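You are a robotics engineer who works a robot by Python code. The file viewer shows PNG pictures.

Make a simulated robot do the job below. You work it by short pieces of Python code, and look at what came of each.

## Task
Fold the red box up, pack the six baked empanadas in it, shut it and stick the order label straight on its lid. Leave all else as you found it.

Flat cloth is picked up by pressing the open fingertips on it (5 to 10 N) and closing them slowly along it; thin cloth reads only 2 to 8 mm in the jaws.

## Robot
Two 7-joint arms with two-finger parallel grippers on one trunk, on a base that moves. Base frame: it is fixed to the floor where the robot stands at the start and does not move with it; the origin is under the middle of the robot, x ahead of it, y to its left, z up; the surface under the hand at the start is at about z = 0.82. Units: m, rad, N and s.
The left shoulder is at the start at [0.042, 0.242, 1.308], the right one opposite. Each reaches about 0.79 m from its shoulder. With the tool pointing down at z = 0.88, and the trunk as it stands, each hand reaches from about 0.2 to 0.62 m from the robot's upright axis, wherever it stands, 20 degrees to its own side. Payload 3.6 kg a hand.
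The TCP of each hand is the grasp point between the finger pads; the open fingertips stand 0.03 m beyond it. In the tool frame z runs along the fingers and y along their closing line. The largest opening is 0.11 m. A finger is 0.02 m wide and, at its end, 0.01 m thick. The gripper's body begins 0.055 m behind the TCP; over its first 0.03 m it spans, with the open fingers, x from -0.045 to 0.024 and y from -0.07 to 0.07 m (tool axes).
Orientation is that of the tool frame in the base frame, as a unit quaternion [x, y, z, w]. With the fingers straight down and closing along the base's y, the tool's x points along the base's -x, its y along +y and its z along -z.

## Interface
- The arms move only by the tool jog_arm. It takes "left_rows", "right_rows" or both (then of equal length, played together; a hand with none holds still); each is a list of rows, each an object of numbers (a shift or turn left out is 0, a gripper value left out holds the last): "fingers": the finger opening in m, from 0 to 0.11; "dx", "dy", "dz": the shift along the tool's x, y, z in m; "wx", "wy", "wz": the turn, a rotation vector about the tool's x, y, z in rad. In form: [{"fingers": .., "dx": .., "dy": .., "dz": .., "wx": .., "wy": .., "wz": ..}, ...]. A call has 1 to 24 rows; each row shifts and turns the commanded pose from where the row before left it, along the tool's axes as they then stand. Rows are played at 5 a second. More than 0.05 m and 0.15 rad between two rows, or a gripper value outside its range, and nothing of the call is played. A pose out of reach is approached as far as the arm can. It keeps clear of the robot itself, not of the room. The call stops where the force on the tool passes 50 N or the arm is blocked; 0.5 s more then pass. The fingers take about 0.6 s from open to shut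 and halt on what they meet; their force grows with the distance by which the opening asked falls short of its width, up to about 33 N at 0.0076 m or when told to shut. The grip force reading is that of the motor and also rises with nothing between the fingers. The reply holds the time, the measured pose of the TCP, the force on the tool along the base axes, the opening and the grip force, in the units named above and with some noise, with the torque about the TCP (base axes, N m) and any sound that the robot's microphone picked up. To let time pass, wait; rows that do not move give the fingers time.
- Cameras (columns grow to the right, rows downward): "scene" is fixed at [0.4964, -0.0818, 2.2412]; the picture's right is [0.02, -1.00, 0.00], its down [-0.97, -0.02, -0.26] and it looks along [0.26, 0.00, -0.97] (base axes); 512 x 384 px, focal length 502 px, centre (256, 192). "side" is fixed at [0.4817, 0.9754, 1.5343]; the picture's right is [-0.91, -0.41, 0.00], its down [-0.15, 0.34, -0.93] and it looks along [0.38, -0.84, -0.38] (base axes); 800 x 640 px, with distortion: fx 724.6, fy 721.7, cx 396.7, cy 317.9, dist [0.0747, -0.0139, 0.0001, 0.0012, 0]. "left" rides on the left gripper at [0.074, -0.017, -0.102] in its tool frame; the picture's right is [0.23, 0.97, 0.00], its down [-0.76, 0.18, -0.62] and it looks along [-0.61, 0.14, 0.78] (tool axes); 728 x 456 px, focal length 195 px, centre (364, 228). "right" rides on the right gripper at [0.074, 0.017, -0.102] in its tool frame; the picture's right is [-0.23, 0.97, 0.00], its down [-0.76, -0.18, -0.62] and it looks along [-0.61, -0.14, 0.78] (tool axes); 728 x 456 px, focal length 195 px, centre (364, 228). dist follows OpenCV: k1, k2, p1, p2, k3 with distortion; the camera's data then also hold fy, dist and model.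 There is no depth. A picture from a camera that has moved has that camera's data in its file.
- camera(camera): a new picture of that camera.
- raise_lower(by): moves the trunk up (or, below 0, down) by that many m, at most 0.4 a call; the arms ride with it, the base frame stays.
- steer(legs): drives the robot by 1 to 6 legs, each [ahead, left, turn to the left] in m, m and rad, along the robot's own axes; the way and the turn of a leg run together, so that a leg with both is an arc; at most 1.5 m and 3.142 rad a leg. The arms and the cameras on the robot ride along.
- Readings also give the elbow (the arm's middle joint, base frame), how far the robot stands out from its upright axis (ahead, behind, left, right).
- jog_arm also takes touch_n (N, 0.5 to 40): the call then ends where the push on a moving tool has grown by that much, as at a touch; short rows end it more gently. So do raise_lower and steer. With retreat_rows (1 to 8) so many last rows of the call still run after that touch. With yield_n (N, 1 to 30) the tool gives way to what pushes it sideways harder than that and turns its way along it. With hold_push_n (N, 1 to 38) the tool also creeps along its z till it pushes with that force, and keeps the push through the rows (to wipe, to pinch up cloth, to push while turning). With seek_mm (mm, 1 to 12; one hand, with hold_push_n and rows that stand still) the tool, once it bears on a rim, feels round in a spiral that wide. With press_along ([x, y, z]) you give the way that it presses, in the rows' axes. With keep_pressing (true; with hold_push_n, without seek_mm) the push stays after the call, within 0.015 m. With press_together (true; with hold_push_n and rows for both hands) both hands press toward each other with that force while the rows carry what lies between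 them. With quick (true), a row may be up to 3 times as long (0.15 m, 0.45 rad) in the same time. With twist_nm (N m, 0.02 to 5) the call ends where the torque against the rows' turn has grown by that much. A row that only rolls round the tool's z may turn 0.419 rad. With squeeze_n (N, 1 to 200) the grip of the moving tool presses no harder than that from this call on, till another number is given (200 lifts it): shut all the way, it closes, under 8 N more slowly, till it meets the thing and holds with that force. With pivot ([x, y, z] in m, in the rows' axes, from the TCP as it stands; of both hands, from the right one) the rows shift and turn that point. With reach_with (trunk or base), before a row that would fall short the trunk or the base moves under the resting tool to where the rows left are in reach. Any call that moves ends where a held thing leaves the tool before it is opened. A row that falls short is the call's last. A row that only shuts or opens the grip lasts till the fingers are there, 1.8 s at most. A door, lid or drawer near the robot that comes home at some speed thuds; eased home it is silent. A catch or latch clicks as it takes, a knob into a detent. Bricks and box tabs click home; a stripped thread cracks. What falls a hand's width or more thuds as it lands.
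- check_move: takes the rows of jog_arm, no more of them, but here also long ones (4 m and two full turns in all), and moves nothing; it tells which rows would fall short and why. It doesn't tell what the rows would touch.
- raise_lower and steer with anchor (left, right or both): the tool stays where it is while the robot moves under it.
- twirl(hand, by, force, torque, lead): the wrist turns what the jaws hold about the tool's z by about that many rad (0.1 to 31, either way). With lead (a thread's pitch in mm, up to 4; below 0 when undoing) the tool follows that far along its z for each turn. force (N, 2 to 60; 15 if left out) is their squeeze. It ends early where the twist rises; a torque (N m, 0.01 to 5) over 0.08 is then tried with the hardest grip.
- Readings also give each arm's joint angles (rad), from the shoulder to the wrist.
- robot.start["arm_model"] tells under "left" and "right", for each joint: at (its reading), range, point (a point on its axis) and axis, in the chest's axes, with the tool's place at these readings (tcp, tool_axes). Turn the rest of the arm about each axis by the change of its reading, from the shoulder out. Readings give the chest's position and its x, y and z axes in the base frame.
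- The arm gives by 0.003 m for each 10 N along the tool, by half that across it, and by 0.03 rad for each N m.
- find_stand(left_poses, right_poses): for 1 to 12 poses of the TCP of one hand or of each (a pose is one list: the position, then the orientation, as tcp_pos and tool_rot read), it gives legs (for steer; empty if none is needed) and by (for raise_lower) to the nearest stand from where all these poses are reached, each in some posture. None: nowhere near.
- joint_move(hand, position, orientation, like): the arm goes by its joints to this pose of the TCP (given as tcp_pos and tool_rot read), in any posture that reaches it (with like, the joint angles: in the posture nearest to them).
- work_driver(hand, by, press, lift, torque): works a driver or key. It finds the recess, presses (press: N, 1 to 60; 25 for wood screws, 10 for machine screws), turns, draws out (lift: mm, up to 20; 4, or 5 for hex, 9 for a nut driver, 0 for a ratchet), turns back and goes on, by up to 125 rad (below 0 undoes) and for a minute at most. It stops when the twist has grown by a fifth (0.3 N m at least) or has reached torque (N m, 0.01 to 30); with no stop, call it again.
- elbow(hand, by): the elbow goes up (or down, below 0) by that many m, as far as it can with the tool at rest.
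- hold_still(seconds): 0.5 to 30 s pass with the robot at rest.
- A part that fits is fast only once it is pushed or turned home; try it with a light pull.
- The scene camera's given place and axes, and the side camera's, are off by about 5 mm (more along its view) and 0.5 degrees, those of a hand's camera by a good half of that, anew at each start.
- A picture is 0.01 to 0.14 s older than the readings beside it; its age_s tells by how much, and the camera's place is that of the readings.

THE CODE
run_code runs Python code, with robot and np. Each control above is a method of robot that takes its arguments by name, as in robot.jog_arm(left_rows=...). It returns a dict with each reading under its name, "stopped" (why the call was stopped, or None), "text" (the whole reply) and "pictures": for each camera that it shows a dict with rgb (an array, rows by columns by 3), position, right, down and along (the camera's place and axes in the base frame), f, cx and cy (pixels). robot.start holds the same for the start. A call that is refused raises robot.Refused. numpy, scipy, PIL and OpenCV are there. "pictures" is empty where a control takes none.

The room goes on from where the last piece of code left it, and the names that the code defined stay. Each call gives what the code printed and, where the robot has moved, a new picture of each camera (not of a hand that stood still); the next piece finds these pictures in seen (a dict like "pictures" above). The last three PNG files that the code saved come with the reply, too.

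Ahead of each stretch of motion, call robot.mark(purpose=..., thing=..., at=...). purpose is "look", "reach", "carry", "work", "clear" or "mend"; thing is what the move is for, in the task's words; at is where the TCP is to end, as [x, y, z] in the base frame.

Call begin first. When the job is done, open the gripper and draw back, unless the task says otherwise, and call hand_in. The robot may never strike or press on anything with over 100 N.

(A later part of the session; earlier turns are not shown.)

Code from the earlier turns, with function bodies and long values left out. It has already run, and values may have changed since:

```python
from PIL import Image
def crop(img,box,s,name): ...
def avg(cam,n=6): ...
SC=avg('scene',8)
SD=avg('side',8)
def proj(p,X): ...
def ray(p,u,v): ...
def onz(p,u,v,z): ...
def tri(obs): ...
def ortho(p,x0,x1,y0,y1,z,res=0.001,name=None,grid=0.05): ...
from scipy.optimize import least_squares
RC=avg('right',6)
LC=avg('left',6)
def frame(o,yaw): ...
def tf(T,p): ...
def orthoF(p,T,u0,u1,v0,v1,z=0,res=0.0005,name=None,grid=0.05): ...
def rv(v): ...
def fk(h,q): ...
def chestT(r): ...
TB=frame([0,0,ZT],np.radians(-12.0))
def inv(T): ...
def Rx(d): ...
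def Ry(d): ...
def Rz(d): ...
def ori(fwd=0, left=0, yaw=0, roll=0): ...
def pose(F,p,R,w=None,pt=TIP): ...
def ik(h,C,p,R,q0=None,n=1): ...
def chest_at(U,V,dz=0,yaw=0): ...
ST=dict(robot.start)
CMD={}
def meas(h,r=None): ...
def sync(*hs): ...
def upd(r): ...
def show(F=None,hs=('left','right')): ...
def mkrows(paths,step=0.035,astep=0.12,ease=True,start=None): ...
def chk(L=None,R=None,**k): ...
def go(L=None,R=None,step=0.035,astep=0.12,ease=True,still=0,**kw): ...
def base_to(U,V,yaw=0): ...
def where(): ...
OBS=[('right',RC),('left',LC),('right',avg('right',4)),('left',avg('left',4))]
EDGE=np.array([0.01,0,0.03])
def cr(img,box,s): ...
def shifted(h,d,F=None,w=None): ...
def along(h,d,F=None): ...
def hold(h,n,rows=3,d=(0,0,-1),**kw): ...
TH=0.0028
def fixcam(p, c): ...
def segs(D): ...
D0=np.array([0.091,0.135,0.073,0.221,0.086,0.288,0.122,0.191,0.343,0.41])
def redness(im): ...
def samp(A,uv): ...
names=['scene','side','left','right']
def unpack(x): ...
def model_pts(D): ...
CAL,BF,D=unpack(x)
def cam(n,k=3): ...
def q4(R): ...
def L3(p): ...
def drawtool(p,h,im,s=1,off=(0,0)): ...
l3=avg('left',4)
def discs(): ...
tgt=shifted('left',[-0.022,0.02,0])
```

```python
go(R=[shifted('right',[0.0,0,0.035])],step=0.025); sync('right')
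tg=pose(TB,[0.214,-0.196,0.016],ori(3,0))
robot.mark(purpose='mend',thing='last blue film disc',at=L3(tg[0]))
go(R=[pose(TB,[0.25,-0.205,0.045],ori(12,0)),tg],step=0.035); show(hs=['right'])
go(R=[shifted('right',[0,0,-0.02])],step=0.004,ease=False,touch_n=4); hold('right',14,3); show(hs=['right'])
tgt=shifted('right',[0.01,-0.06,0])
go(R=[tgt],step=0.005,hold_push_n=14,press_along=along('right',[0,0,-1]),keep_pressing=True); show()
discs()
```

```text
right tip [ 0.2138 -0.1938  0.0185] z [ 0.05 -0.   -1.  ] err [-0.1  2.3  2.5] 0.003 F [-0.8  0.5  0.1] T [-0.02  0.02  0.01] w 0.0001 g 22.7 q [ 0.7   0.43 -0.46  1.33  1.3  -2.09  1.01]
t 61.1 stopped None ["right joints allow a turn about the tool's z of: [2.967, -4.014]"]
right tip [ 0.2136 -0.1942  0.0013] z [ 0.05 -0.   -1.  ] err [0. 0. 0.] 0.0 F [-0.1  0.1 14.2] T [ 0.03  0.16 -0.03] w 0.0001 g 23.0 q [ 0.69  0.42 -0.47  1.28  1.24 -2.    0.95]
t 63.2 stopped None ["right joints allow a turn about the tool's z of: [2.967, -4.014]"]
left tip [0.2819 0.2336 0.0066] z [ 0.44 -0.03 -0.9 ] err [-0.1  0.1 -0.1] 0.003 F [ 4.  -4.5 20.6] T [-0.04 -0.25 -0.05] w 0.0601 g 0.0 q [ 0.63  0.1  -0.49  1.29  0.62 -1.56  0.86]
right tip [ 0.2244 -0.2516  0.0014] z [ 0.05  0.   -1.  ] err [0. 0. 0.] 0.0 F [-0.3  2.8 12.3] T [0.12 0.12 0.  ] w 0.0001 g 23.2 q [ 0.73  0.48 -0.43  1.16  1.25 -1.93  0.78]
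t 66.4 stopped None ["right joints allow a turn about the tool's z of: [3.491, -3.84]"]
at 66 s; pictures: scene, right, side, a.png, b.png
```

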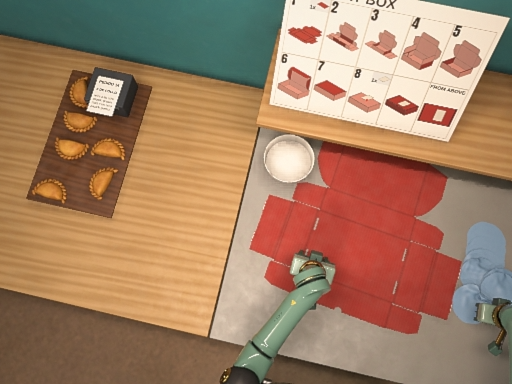

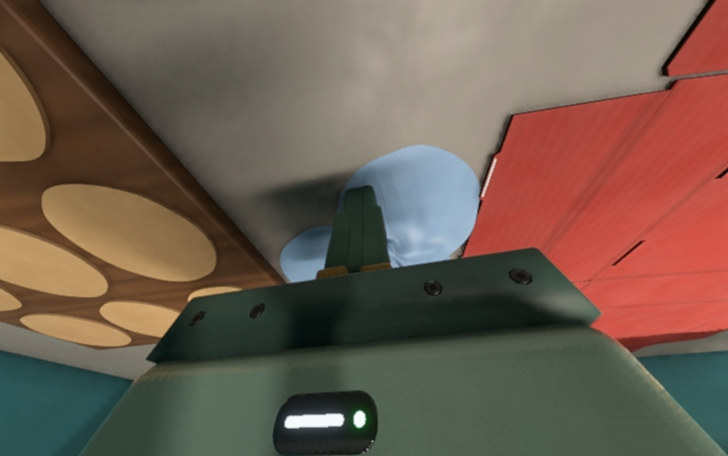

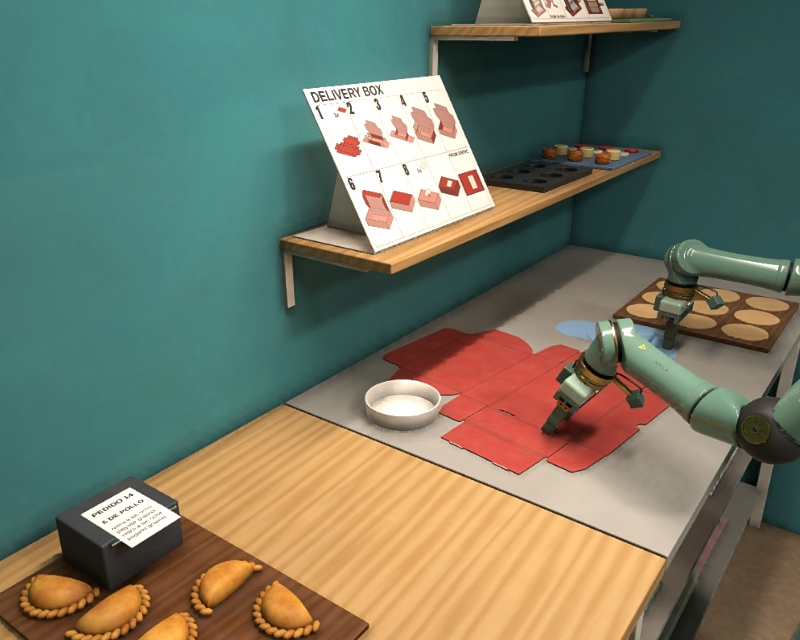

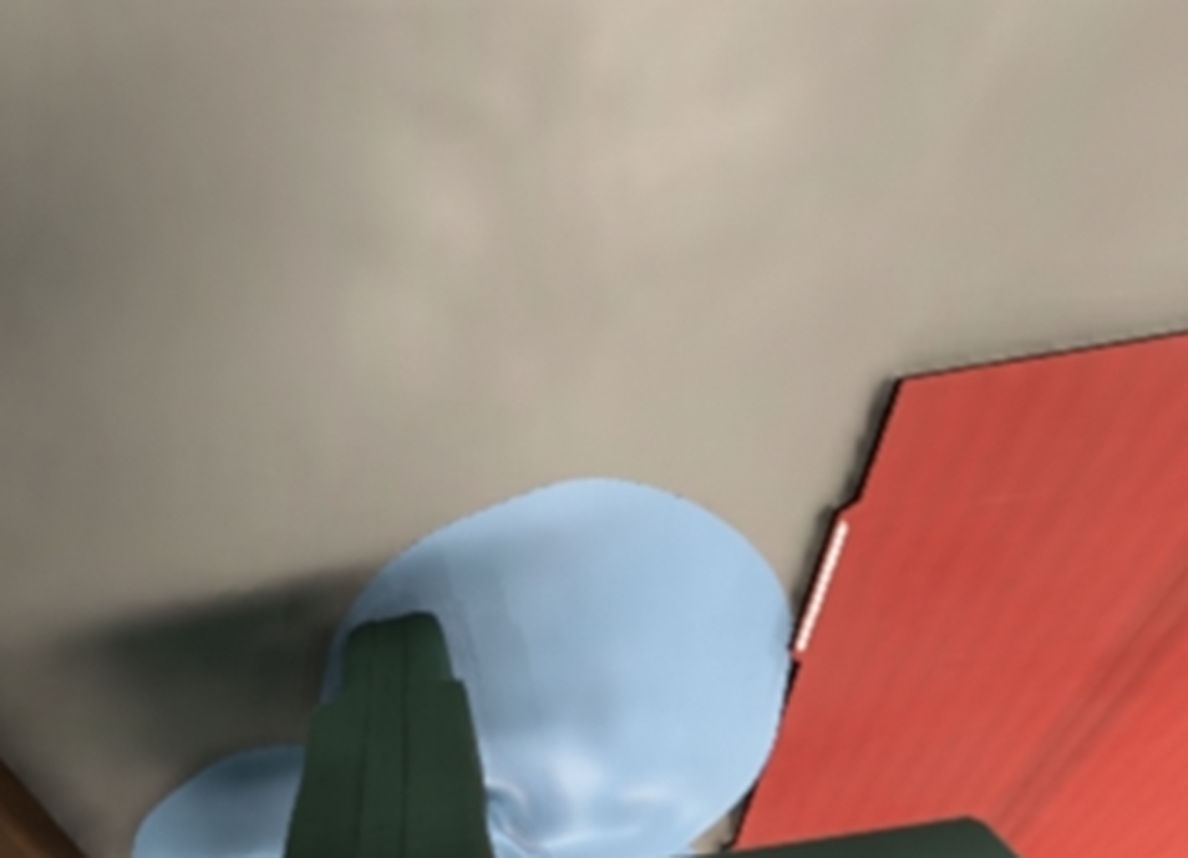

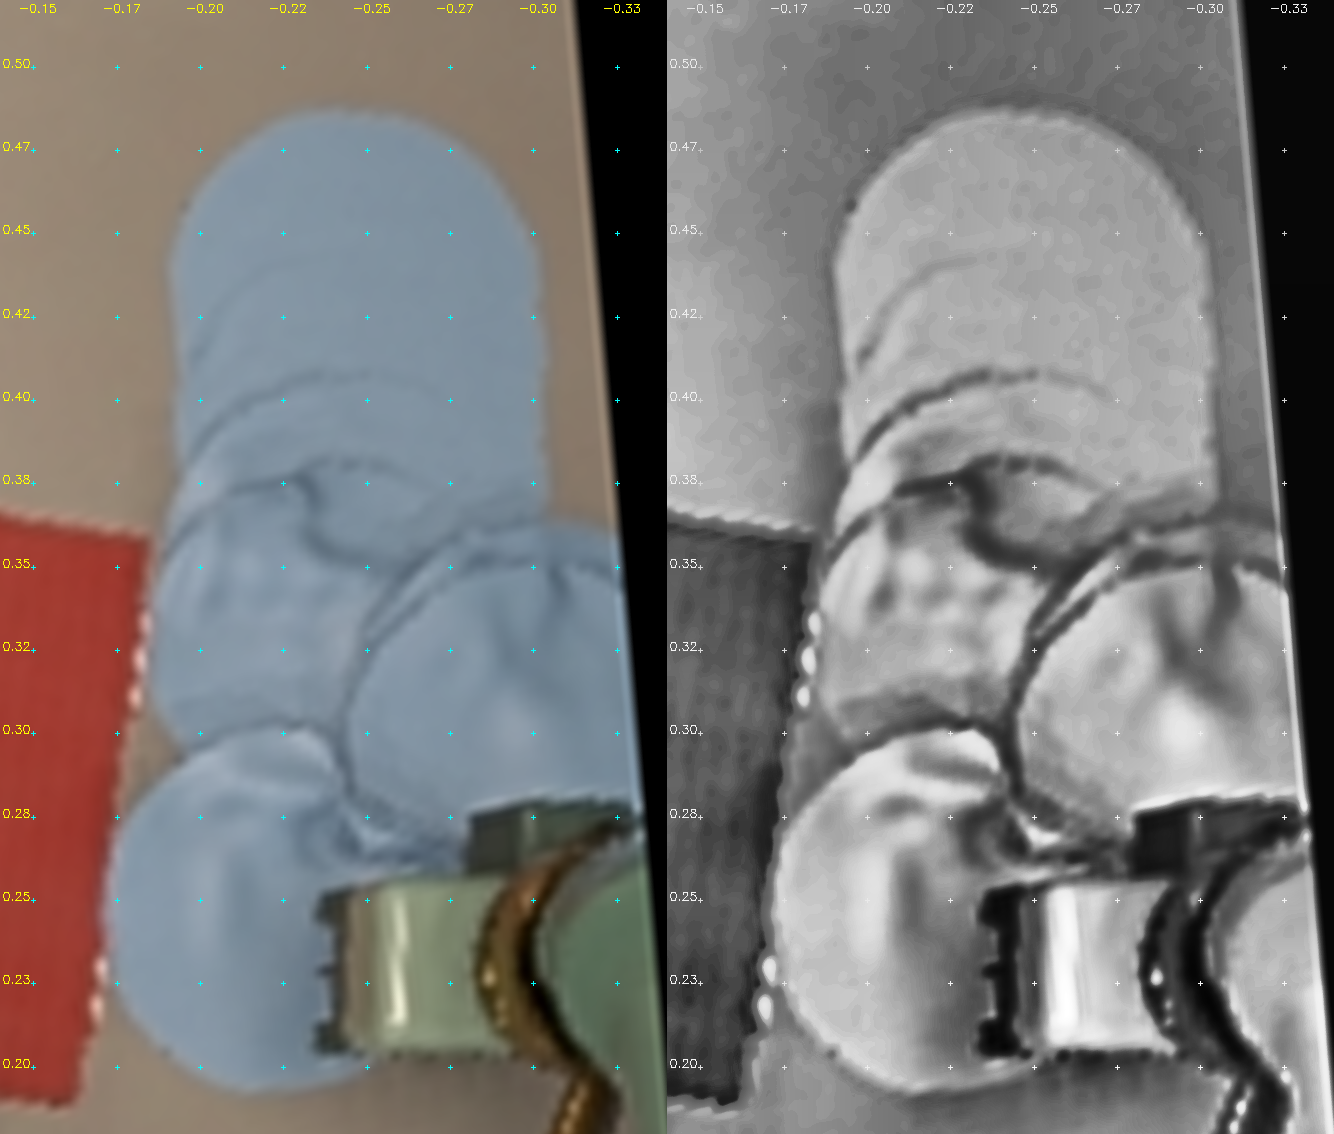

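```python
tgt=shifted('right',[0.024,-0.04,0])
go(R=[tgt],step=0.008,hold_push_n=9,press_along=along('right',[0,0,-1]))
tg=pose(TB,[0.15,-0.26,0.07],ori(10,0))
robot.mark(purpose='clear',thing='blue film discs',at=L3(tg[0]))
go(R=[shifted('right',[0,0,0.035]),tg],step=0.035); sync('right'); show()
discs()
```

```text
left tip [0.2819 0.2338 0.0066] z [ 0.44 -0.02 -0.9 ] err [-0.   0.1 -0.1] 0.006 F [ 2.8 -3.7 21.9] T [-0.07 -0.19 -0.13] w 0.0601 g 0.0 q [ 0.63  0.1  -0.49  1.3   0.62 -1.57  0.86]
right tip [ 0.1492 -0.2612  0.0652] z [ 0.17 -0.   -0.99] err [0. 0. 0.] 0.0 F [ 0.4 -0.6 -0.8] T [-0.    0.02  0.02] w 0.0001 g 23.1 q [ 0.43  0.73 -0.3   1.79  1.46 -2.09  1.09]
t 70.2 stopped None ["right joints allow a turn about the tool's z of: [1.92, -4.014]"]
at 70 s; pictures: scene, right, side, a.png, b.png
```

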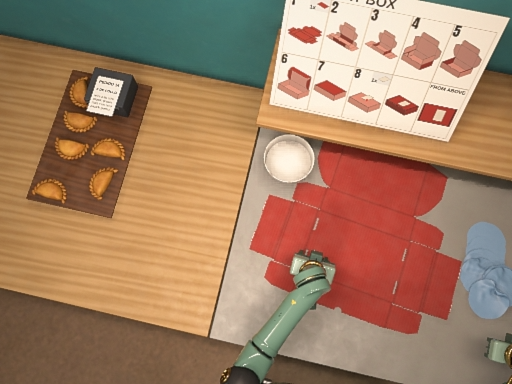

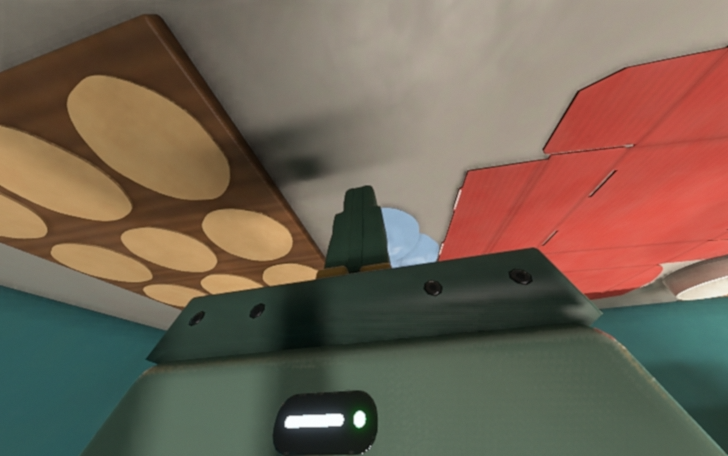

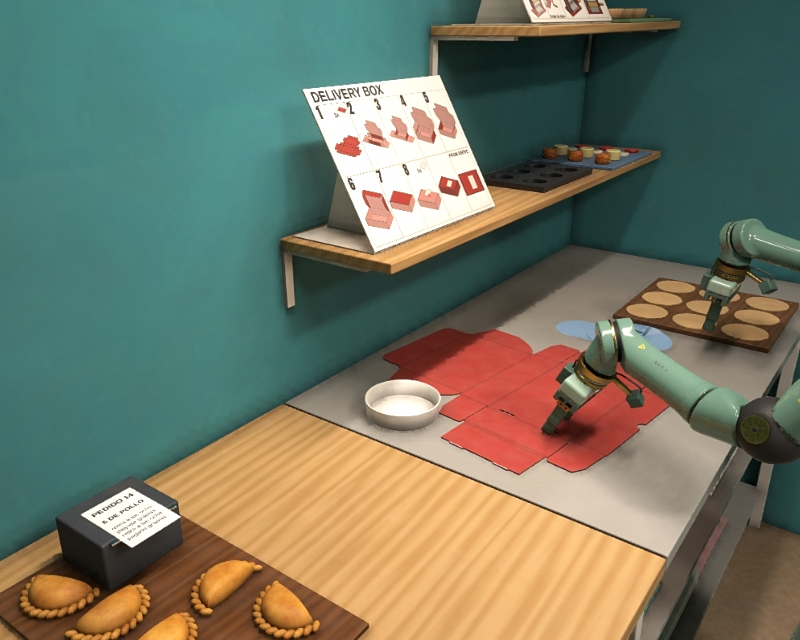

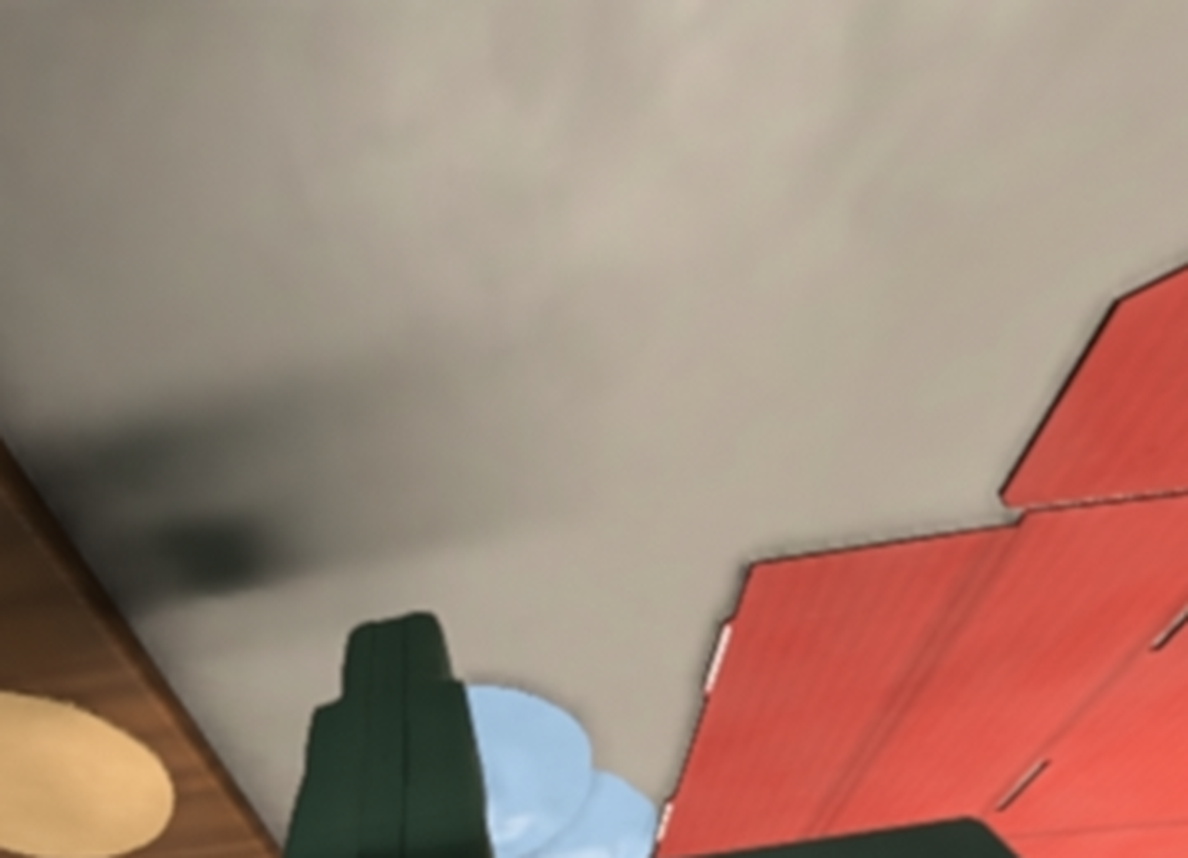

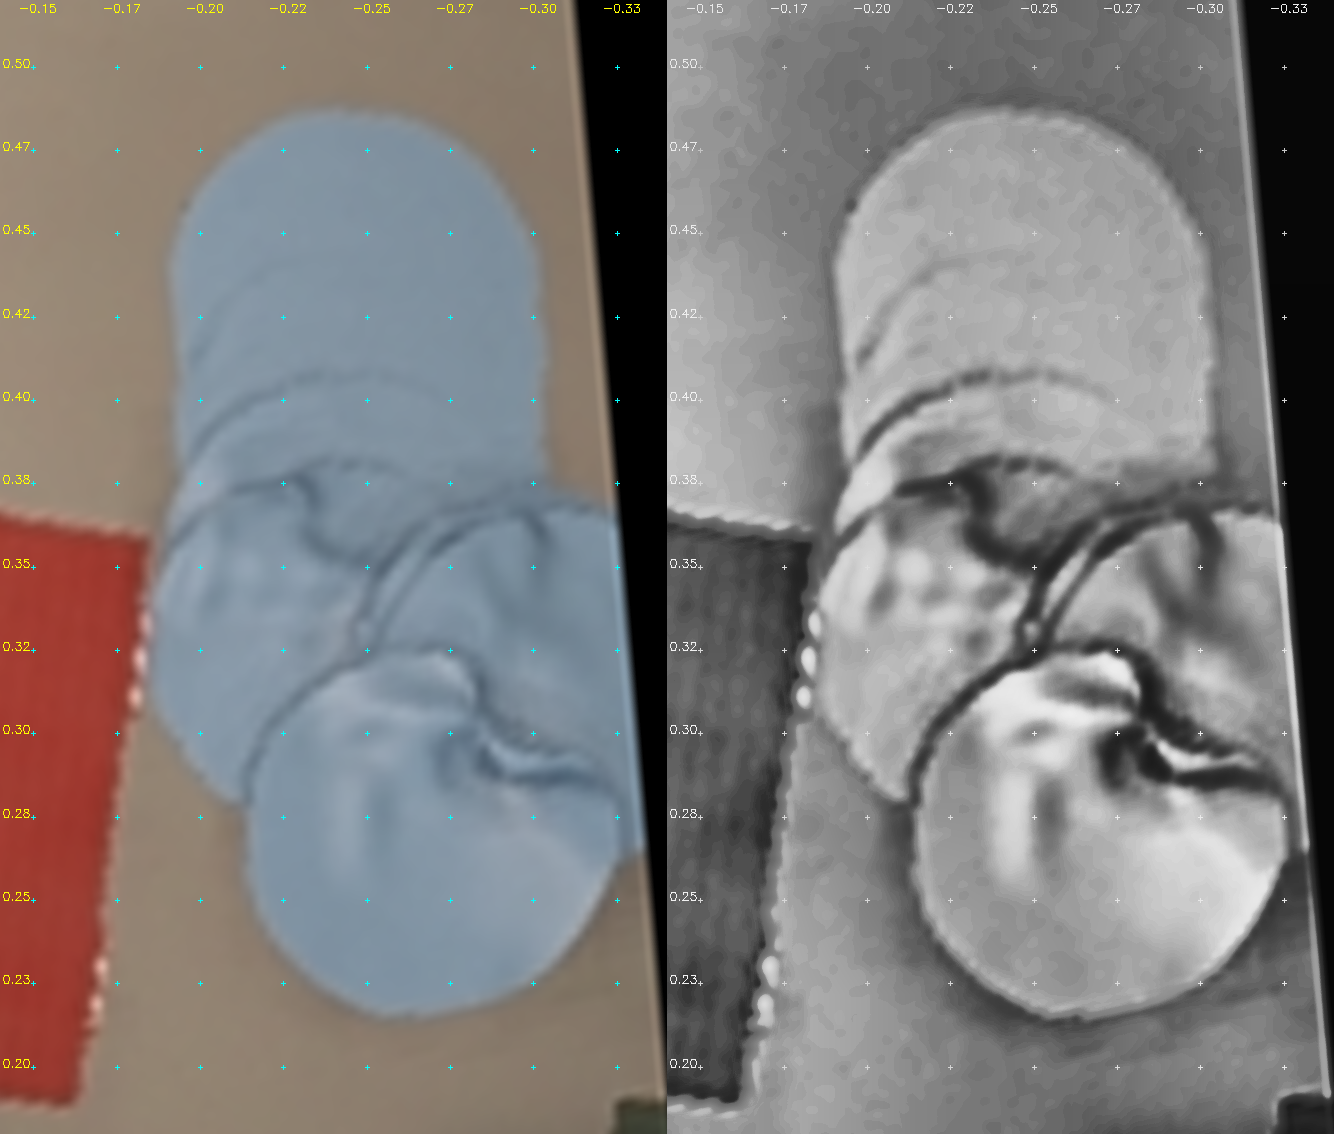

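```python
def fitflat(pics,x0,rngs=(0.02,0.01,0.006),sel=None):
    x=np.array(x0,float); As=[redness(p['rgb']) for p in pics]; Pm,Nm,Tm=model_pts(D)
    if sel is not None: k=sel(Pm); Pm,Nm,Tm=Pm[k],Nm[k],Tm[k]
    for rng in rngs:
        F=TB@frame([x[0],x[1],TH],x[2]); M=[]
        for q,A in zip(pics,As):
            m=[]
            for i in range(len(Pm)):
                W=tf(F,Pm[i])
                if (W-q['position'])@q['along']<0.02: continue
                uv=proj(q,W); t=proj(q,tf(F,Pm[i]+0.001*Tm[i]))-uv; t/=np.linalg.norm(t); nn=np.array([-t[1],t[0]])
                sc=(proj(q,tf(F,Pm[i]+0.001*Nm[i]))-uv)@nn
                if sc<0: nn=-nn; sc=-sc
                L=max(3.0,rng*1000*sc); ss=np.linspace(-L,L,61); U=uv+np.outer(ss,nn)
                if U.min()<2 or U[:,0].max()>A.shape[1]-2 or U[:,1].max()>A.shape[0]-2: continue
                v=samp(A,U); hi=np.median(v[:6]); lo=np.median(v[-6:]); rr,g,b=[samp(q['rgb'][...,j].astype(np.float32),U) for j in range(3)]
                if hi<50 or lo>0.45*hi or g[:6].mean()>0.55*rr[:6].mean() or (g[-6:].mean()>rr[-6:].mean()+3 and b[-6:].mean()<g[-6:].mean()+8): continue
                k=np.argmax(v<(hi+lo)/2); s=np.interp((hi+lo)/2,[v[k],v[k-1]],[ss[k],ss[k-1]]); m.append((i,uv+s*nn,nn))
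            M.append(m)
        def res(x):
            F=TB@frame([x[0],x[1],TH],x[2])
            return np.concatenate([((proj(q,tf(F,Pm[[a[0] for a in m]]))-np.array([a[1] for a in m]))*np.array([a[2] for a in m])).sum(1) for q,m in zip(pics,M) if m])
        sol=least_squares(res,x,loss='soft_l1',f_scale=0.5,x_scale=0.01); x=sol.x
    print('fit',np.round(x[:2],4),round(np.degrees(x[2]),2),[len(m) for m in M],round(np.median(np.abs(sol.fun)),2)); return x
sc_,sd_=cam('scene',4),cam('side',4)
bx=fitflat([sc_],[0.31,0.115,np.radians(-8)]); bx=fitflat([sc_,sd_],bx)
BX=TB@frame([bx[0],bx[1],0],bx[2]); show(BX,['left'])
OBS2=[('right',avg('right',4)),('left',avg('left',4))]; bx2=bx.copy()
Image.fromarray(np.vstack([np.hstack([cr(LC['rgb'],(255,155,305,205),12),cr(LC['rgb'],(415,190,465,240),12)]),np.hstack([cr(RC['rgb'],(255,195,305,245),12),cr(RC['rgb'],(430,160,480,210),12)])])).save('a.png')
Image.fromarray(np.vstack([np.hstack([cr(l3['rgb'],(290,160,340,210),12),cr(l3['rgb'],(390,185,440,235),12)]),np.hstack([cr(OBS[4][1]['rgb'],(285,185,335,235),12),cr(OBS[4][1]['rgb'],(390,165,440,215),12)])])).save('b.png')
```

```text
fit [0.31   0.1132] -7.3 [92] 0.06
fit [0.3101 0.1131] -7.32 [91, 86] 0.06
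left tip [-0.0434  0.1161  0.0066] z [ 0.44  0.03 -0.9 ] err [-0.   0.1 -0.1] 0.006 F [ 3.3 -3.3 21.9] T [-0.05 -0.2  -0.13] w 0.0601 g 0.0 q [ 0.63  0.1  -0.49  1.3   0.62 -1.57  0.86]
t 70.2 stopped None ["right joints allow a turn about the tool's z of: [1.92, -4.014]"]
at 70 s; pictures: a.png, b.png
```

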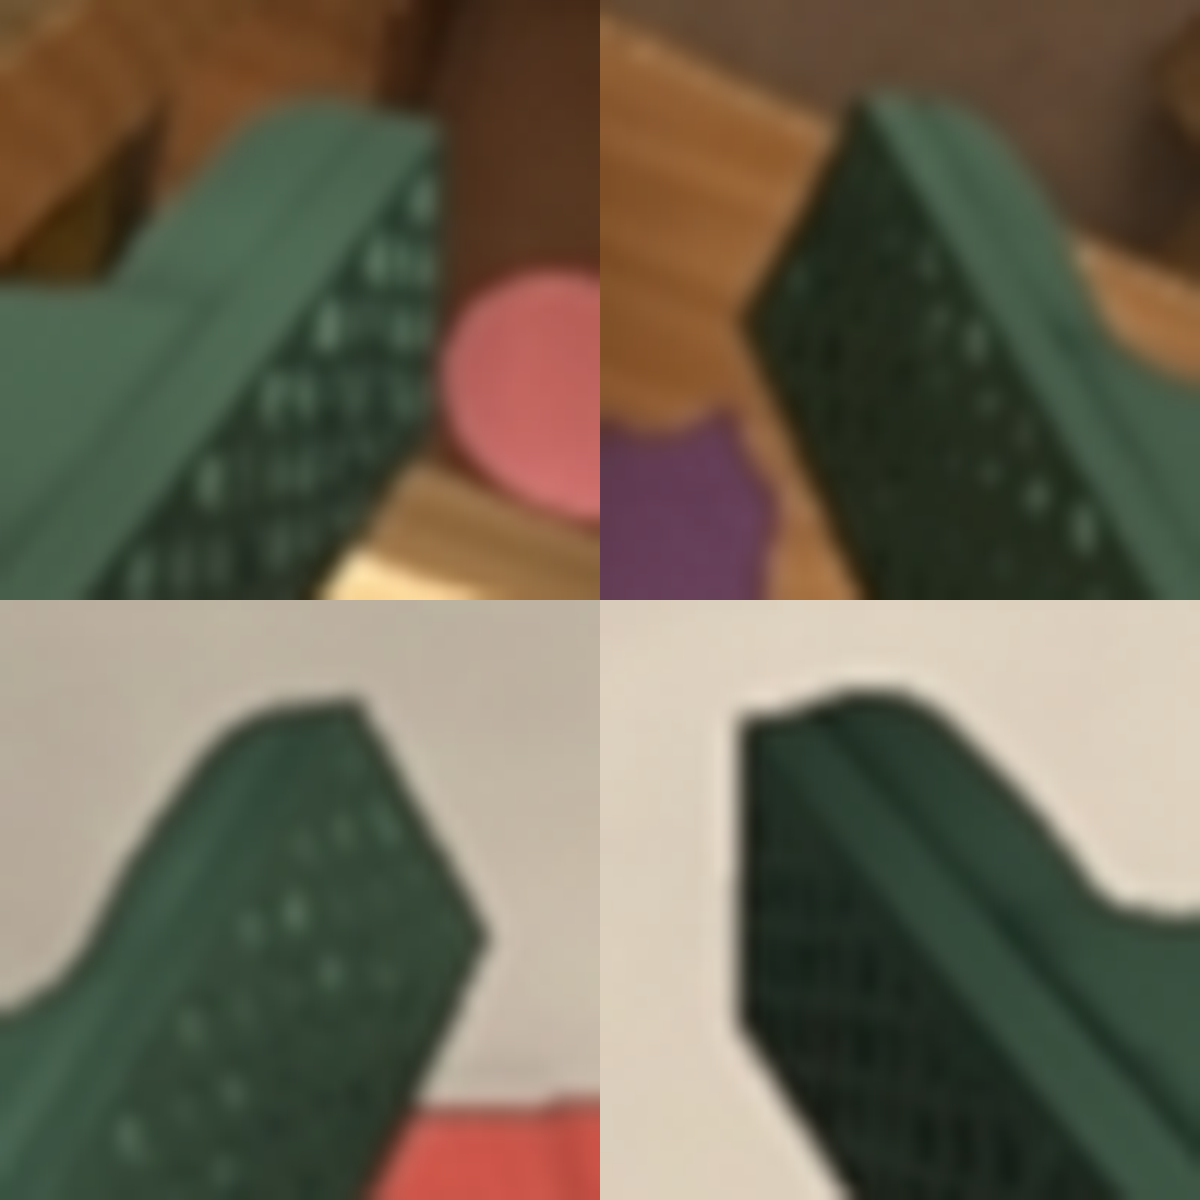

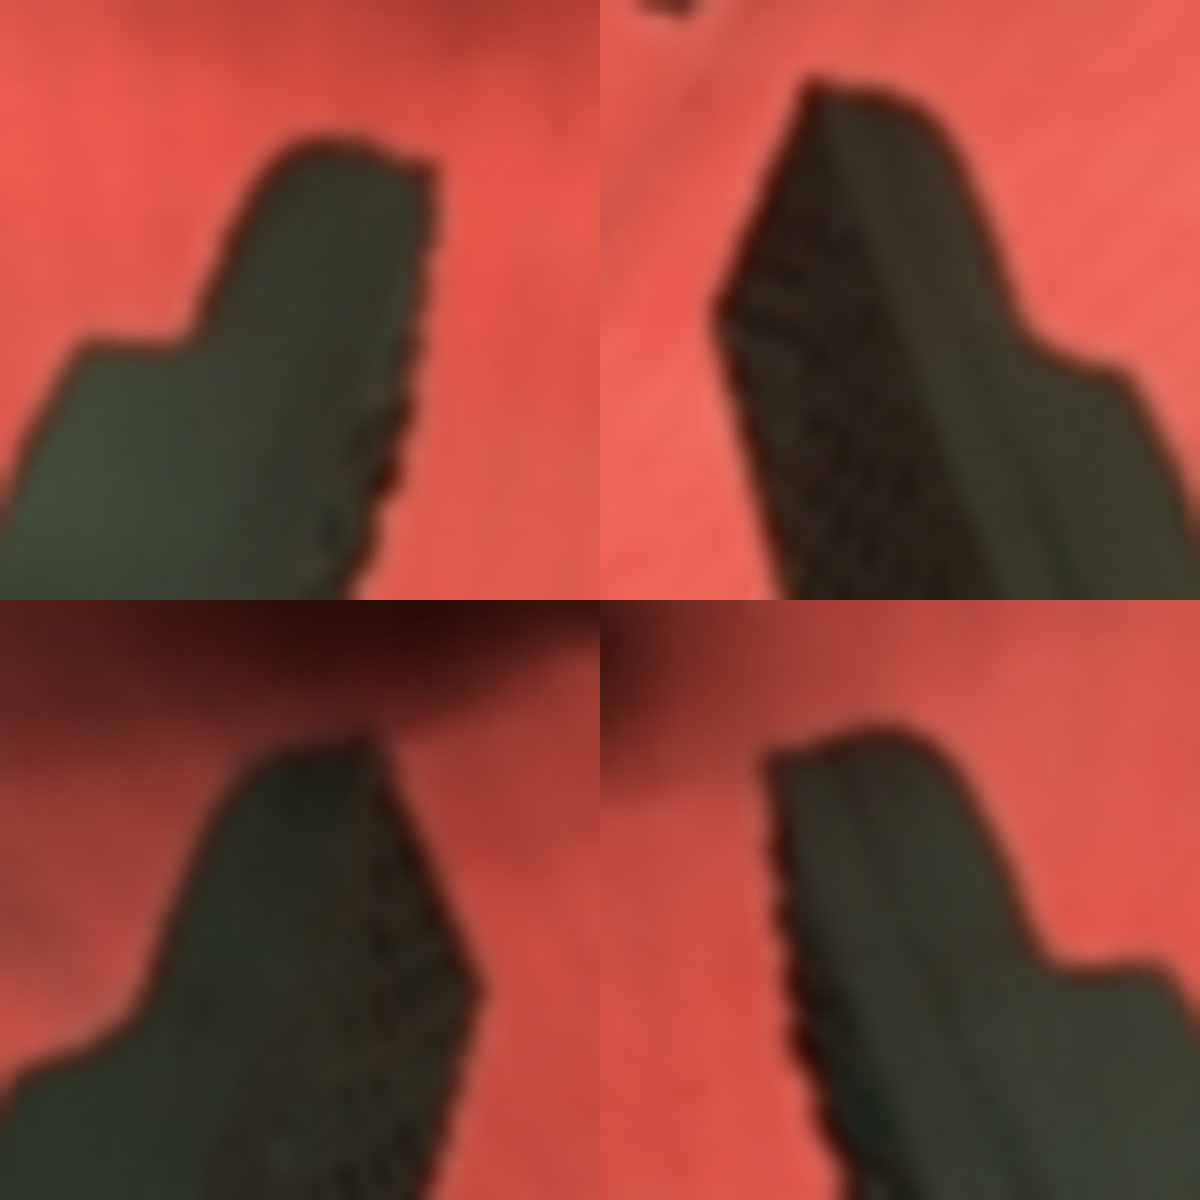

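```python
FP={'left':[(1,-1,.1101,291.9,165.2),(-1,-1,.1101,291.4,190.4),(1,1,.1101,436.8,197.7),(-1,1,.1101,426.8,216.8),(1,-1,.0604,326.7,173.5),(1,1,.0604,407.3,191.1),(-1,1,.0604,399.3,211.3)],
'right':[(1,-1,.1101,284.75,202.9),(-1,-1,.1101,295.9,223.2),(1,1,.1101,441.5,169.6),(-1,1,.1101,441.4,195.4),(1,-1,.0605,316.3,196.0),(-1,-1,.0605,325.7,217.7),(1,1,.0605,403.3,177.7)]}
TC={}
for h in FP:
    acc=[]
    for i in range(6):
        r=robot.camera(camera=h); p=r['pictures'][h]; tp,R=meas(h,r if h+'_tcp_pos' in r else ST)
        acc.append(np.r_[R.T@(p['position']-tp),R.T@p['right'],R.T@p['down'],R.T@p['along']])
    a=np.mean(acc,0); TC[h]=dict(position=a[:3],right=a[3:6],down=a[6:9],along=a[9:],f=195.,cx=364.,cy=228.); print(h,np.round(a,4),np.round(np.std(acc,0)[:3],4))
views=[('scene',SC,0),('side',SD,0)]+[(n,p,0) for n,p in OBS[:5]]+[('scene',avg('scene',4),1),('side',avg('side',4),1)]+[(n,p,1) for n,p in OBS2]
RED=[redness(p['rgb']) for n,p,k in views]
def unpack(x): return {n:x[6*i:6*i+6] for i,n in enumerate(names)},[TB@frame([x[24+3*k],x[25+3*k],TH+x[42]],x[26+3*k]) for k in (0,1)],x[30:40]
x=np.r_[np.concatenate([CAL[n] for n in names]),0.3445,-0.0023,np.radians(-2.92),bx2,D,0.01,0.03,0]
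for it,rng in enumerate((0.008,0.006,0.005)):
    c,Fs,D_=unpack(x); Pm,Nm,Tm=model_pts(D_); M=[]
    for (n,p,kk),A in zip(views,RED):
        q=fixcam(p,c[n]); m=[]; F=Fs[kk]
        for i in range(len(Pm)):
            W=tf(F,Pm[i])
            if (W-q['position'])@q['along']<0.02: continue
            uv=proj(q,W); t=proj(q,tf(F,Pm[i]+0.001*Tm[i]))-uv; t/=np.linalg.norm(t); nn=np.array([-t[1],t[0]])
            sc=(proj(q,tf(F,Pm[i]+0.001*Nm[i]))-uv)@nn
            if sc<0: nn=-nn; sc=-sc
            L=max(3.0,rng*1000*sc); ss=np.linspace(-L,L,61); U=uv+np.outer(ss,nn)
            if U.min()<2 or U[:,0].max()>A.shape[1]-2 or U[:,1].max()>A.shape[0]-2: continue
            v=samp(A,U); hi=np.median(v[:6]); lo=np.median(v[-6:]); rr,g,b=[samp(q['rgb'][...,j].astype(np.float32),U) for j in range(3)]
            if hi<50 or lo>0.45*hi or g[:6].mean()>0.55*rr[:6].mean() or (g[-6:].mean()>rr[-6:].mean()+3 and b[-6:].mean()<g[-6:].mean()+8): continue
            k=np.argmax(v<(hi+lo)/2); s=np.interp((hi+lo)/2,[v[k],v[k-1]],[ss[k],ss[k-1]]); m.append((i,uv+s*nn,nn))
        M.append(m)
    def res(x,verbose=False):
        c,Fs,D_=unpack(x); Pm,_,_=model_pts(D_); o=[]
        for (n,p,kk),m in zip(views,M):
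            if not m: continue
            q=fixcam(p,c[n]); uv=proj(q,tf(Fs[kk],Pm[[a[0] for a in m]])); e=((uv-np.array([a[1] for a in m]))*np.array([a[2] for a in m])).sum(1)
            if verbose: print(n,kk,len(m),np.round(np.mean(np.abs(e)),2))
            o.append(e/(1.0 if n in('scene','side') else 2.0))
        for h in FP:
            q=fixcam(TC[h],c[h]); a=np.array(FP[h]); e=(proj(q,np.c_[a[:,0]*x[40],a[:,1]*a[:,2]/2,np.full(len(a),x[41])])-a[:,3:]).ravel()
            if verbose: print(h,np.round(e,1))
            o.append(e/0.3)
        for n in names:
            s=0.55 if n in('left','right') else 1; o.append(c[n]/(s*np.r_[0.004,0.004,0.007,[0.007]*3]))
        o.append((D_-D0)/0.003); o.append([(x[40]-0.01)/0.001,(x[41]-0.03)/0.001,x[42]/0.0005]); return np.concatenate(o)
    sol=least_squares(res,x,loss='soft_l1',x_scale=0.01); x=sol.x
res(x,True); CAL,Fs,D=unpack(x)
for n in names: print(n,np.round(CAL[n][:3]*1000,1),np.round(np.degrees(CAL[n][3:]),2))
print(np.round(x[24:],4))
```

```text
left [ 0.0741 -0.0181 -0.1036  0.2248  0.9745  0.0037 -0.7621  0.1784 -0.6224
 -0.6071  0.137   0.7828] [0. 0. 0.]
right [ 7.410e-02  1.680e-02 -1.011e-01 -2.263e-01  9.740e-01  7.000e-04
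 -7.610e-01 -1.762e-01 -6.244e-01 -6.080e-01 -1.419e-01  7.811e-01] [0. 0. 0.]
scene 0 96 0.08
side 0 105 0.09
right 0 29 0.38
left 0 35 0.56
right 0 69 0.24
left 0 33 0.22
right 0 35 0.42
scene 1 92 0.09
side 1 86 0.08
right 1 26 0.51
left 1 31 0.44
left [-0.2  0.6  0.3 -0.6  0.4 -0.3 -0.   0.2  0.6  0.  -0.4 -0.2 -0.8  0. ]
right [-0.5 -0.  -0.1  0.2  0.3  0.  -0.1 -0.1  0.4  0.   0.3 -0.1 -0.2  0.1]
scene [ 0.1 -0.9 -2.7] [0.51 0.11 0.2 ]
side [ 1.4 -0.6  6.1] [-0.07  0.03  0.07]
left [0.7 3.  1.9] [-0.11 -0.07 -0.09]
right [ 1.6 -1.8 10.8] [-0.07  0.2  -0.02]
[ 3.482e-01  6.000e-04 -4.760e-02  3.134e-01  1.162e-01 -1.244e-01
  9.110e-02  1.350e-01  7.310e-02  2.219e-01  8.640e-02  2.888e-01
  1.222e-01  1.907e-01  3.430e-01  4.105e-01  9.500e-03  2.940e-02
 -1.000e-04]
at 70 s; pictures: none, as the robot has not moved
```

```python
bx=x[27:30].copy(); BX=TB@frame([bx[0],bx[1],0],bx[2])
tg=pose(BX,[-0.03,0.06,0.009],ori(13,0),0.06,EDGE)
robot.mark(purpose='reach',thing='red box',at=L3(tg[0]))
go(L=[shifted('left',[0,0,0.026])],step=0.02); sync('left')
go(L=[pose(BX,[-0.035,0.075,0.016],ori(16,0),0.06,EDGE),tg],step=0.03); show(BX,['left'])
go(L=[shifted('left',[0,0,-0.012])],step=0.004,ease=False,touch_n=4); hold('left',14,2,keep_pressing=True); show(BX,['left'])
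def carryF(h,F0,F1):
    T=F1@inv(F0); return (tf(T,CMD[h][0]),T[:3,:3]@CMD[h][1],None)
B1=TB@frame([0.205,0.113,0],0); Bm=TB@frame([0.27,0.113,0],np.radians(-5.5))
tg=carryF('left',BX,B1); robot.mark(purpose='work',thing='red box',at=L3(tg[0]))
go(L=[carryF('left',BX,Bm),tg],step=0.012,astep=0.03,hold_push_n=14,press_along=along('left',[0,0,-1]),keep_pressing=True); show(hs=['left'])
bx=fitflat([cam('scene'),cam('side')],[0.205,0.113,0])
```

```text
left tip [-0.0215  0.0576  0.0121] z [ 0.22  0.01 -0.97] err [-1.2 -2.6  0.8] 0.006 F [0.1 0.1 0.3] T [0.02 0.01 0.01] w 0.0602 g 0.0 q [ 0.92 -0.11 -0.48  0.79  0.71 -1.65  0.8 ]
t 72.2 stopped None ["left joints allow a turn about the tool's z of: [4.014, -2.443]"]
left tip [-0.0203  0.0564  0.0056] z [ 0.23  0.   -0.97] err [0. 0. 0.] 0.0 F [-0.9  1.9 12.8] T [-0.06  0.08 -0.02] w 0.0602 g 0.0 q [ 0.93 -0.11 -0.49  0.75  0.7  -1.6   0.78]
t 74.1 stopped None ["left joints allow a turn about the tool's z of: [3.84, -2.443]"]
left tip [0.1876 0.1703 0.0054] z [ 0.23  0.   -0.97] err [0. 0. 0.] 0.0 F [ 5.7 -1.2 11.6] T [ 0.15 -0.04 -0.08] w 0.0601 g 0.0 q [ 0.48 -0.1  -0.43  1.48  0.66 -2.04  1.12]
t 76.8 stopped None ["left joints allow a turn about the tool's z of: [4.538, -0.349]"]
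fit [0.2064 0.1133] -1.17 [114, 94] 0.09
at 77 s; pictures: scene, left, side
```

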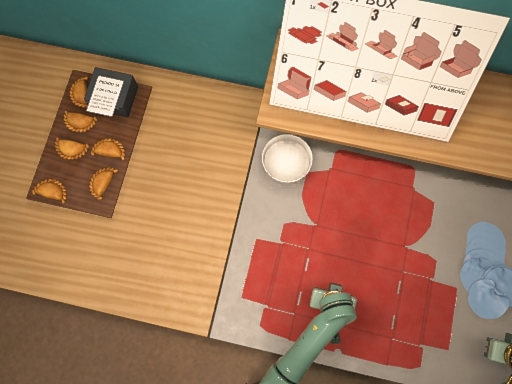

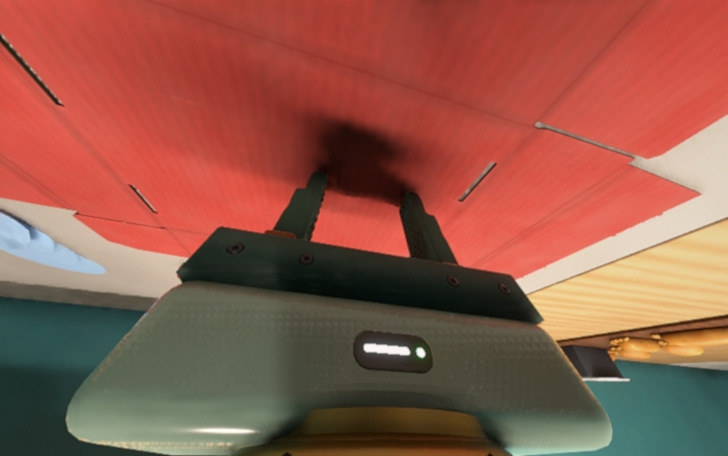

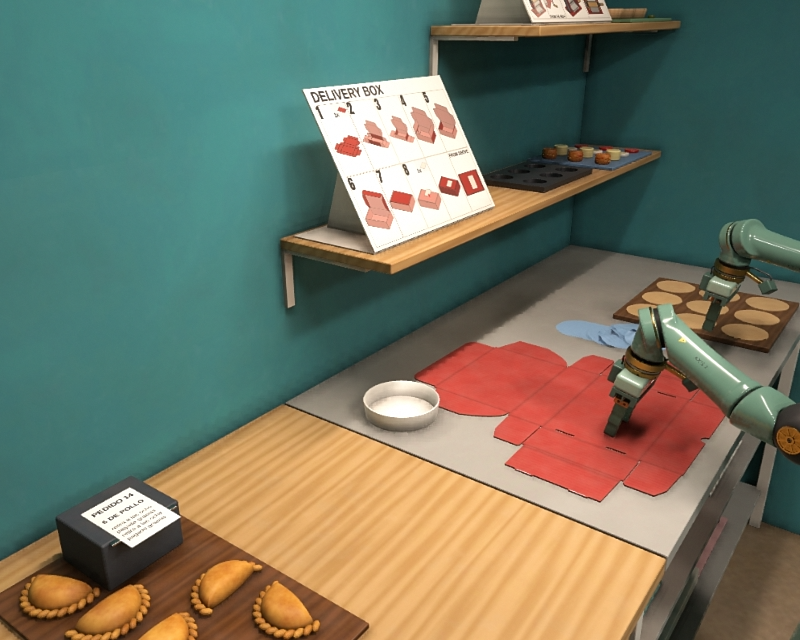

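```python
robot.mark(purpose='work',thing='red box',at=L3(shifted('left',[-0.08,0,0])[0]))
upd(robot.steer(legs=[[-0.08,0,0]])); sync(); show(); where()
sc_=cam('scene',4); sd_=cam('side',4); bx=fitflat([sc_,sd_],[0.125,0.113,np.radians(-1)]); BX=TB@frame([bx[0],bx[1],0],bx[2])
r_=cam('right'); orthoF(r_,TB,-0.1,0.25,-0.35,0.3,0,0.0006,'a.png'); orthoF(sd_,TB,-0.1,0.25,-0.2,0.5,0,0.0006,'b.png')
```

```text
left tip [0.105  0.1714 0.0062] z [ 0.23  0.   -0.97] err [0. 0. 0.] 0.0 F [-1.1 -0.2 14. ] T [-0.    0.07  0.03] w 0.0601 g 0.0 q [ 0.48 -0.1  -0.43  1.48  0.66 -2.04  1.13]
right tip [ 0.0692 -0.2608  0.0657] z [ 0.17 -0.   -0.99] err [0. 0. 0.] 0.0 F [-0.5 -0.   0.4] T [ 0.01 -0.02 -0.01] w 0.0001 g 23.1 q [ 0.43  0.73 -0.3   1.79  1.46 -2.09  1.09]
t 78.2 stopped None []
base [-0.394  0.098] -0.15 chest [-0.362  0.097  0.438] [0.522, 0.302, 0.3, 0.52]
fit [0.1244 0.1142] -1.02 [92, 95] 0.07
at 78 s; pictures: scene, right, left, side, a.png, b.png
```

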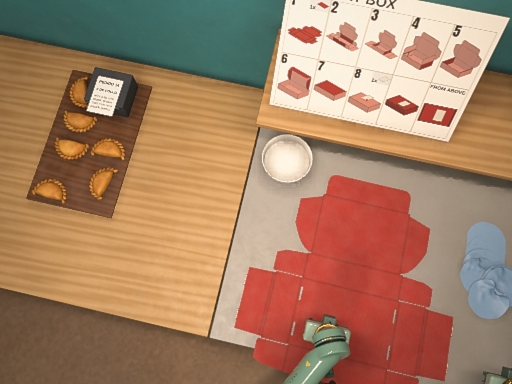

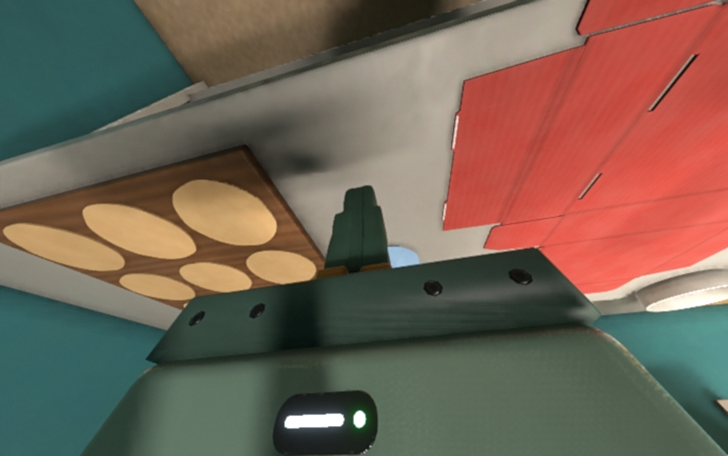

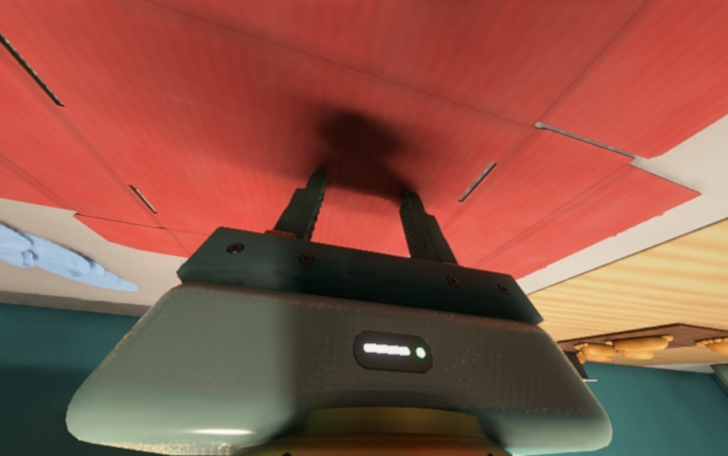

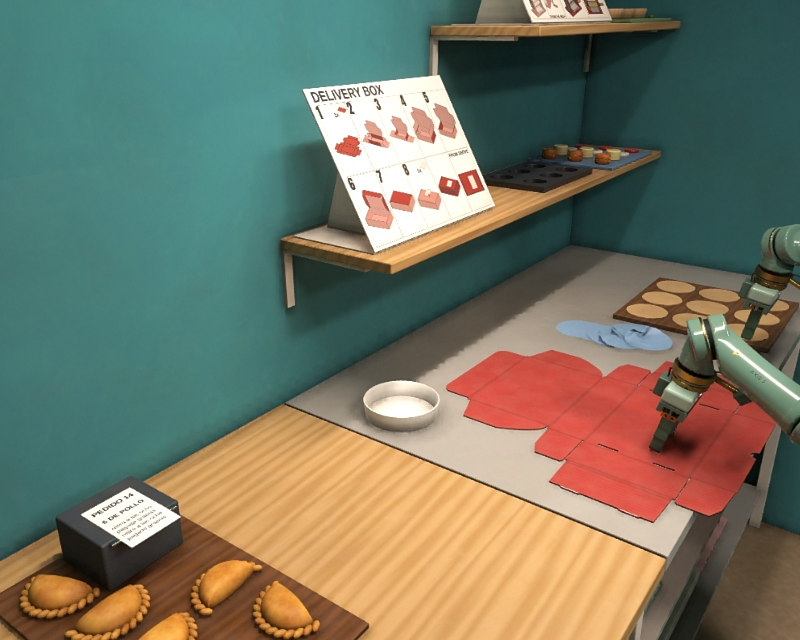

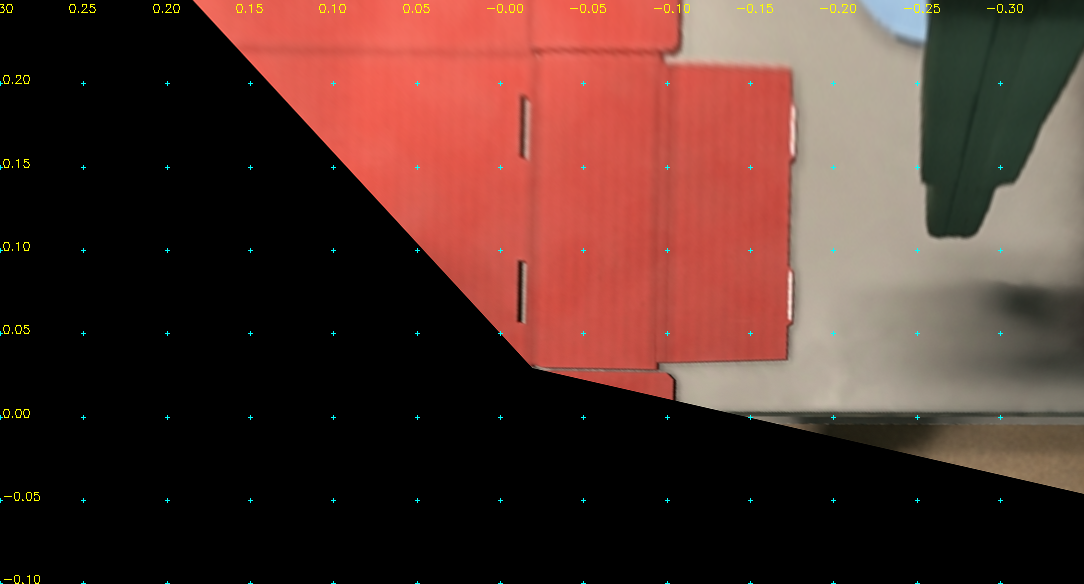

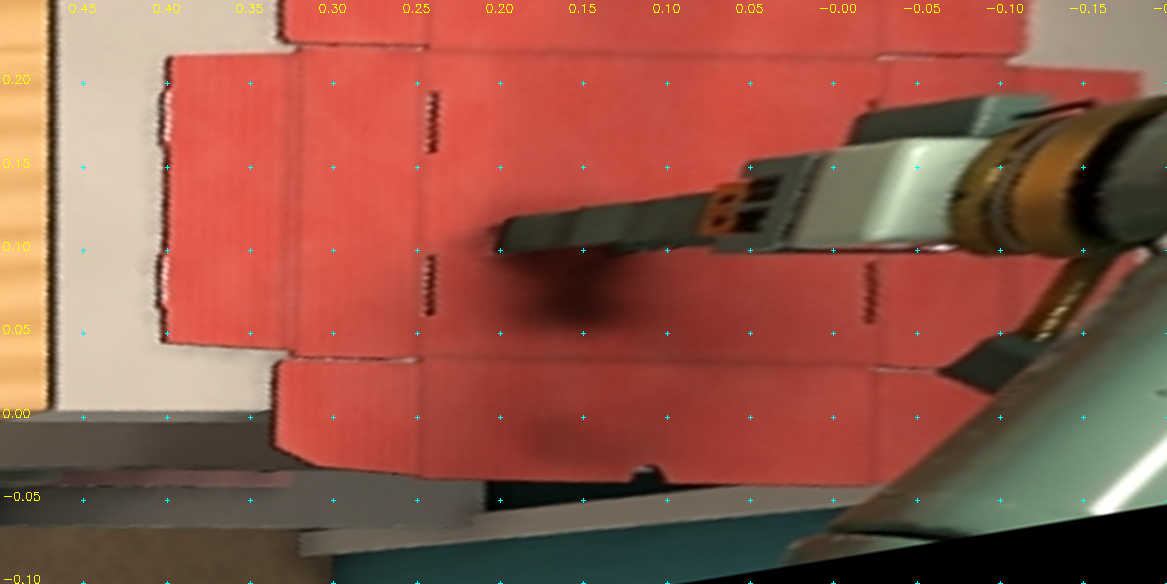

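```python
LEAD=np.array([-0.01,0,0.03]); A_=0.091; HW=0.073
def frontpt(th,v=-0.08,al=30):
    t=np.radians(th); a=np.radians(al)
    if th<=60:
        s=0.025-0.010*th/60; e=np.array([-A_-HW*np.cos(t)-TH*np.sin(t),HW*np.sin(t)+TH*(1-np.cos(t))]); p=e+s*np.array([np.sin(a),-np.cos(a)])
    else:
        r=0.058; p=np.array([-A_-r*np.cos(t)-TH*np.sin(t),r*np.sin(t)+TH*(1-np.cos(t))])
    return pose(BX,[p[0],v,p[1]],ori(al,0),None,LEAD)
app=[pose(BX,[-0.19,-0.2,0.05],ori(22,0),None,LEAD),pose(BX,[-0.185,-0.09,0.012],ori(30,0),None,LEAD),pose(BX,[-0.157,-0.08,-0.024],ori(30,0),None,LEAD)]
arc=[frontpt(t) for t in (8,20,35,50,65,80,95,110,122)]
for p in arc: print(np.round(tf(inv(BX),p[0]+p[1]@LEAD),4))
chk(R=app+arc)
```

```text
[-0.1518 -0.08   -0.0103]
[-0.1497 -0.08    0.0064]
[-0.1428 -0.08    0.0258]
[-0.1317 -0.08    0.0425]
[-0.118  -0.08    0.0542]
[-0.1038 -0.08    0.0594]
[-0.0887 -0.08    0.0608]
[-0.0738 -0.08    0.0583]
[-0.0626 -0.08    0.0535]
check: every row is in reach
at 78 s; pictures: scene, side
```

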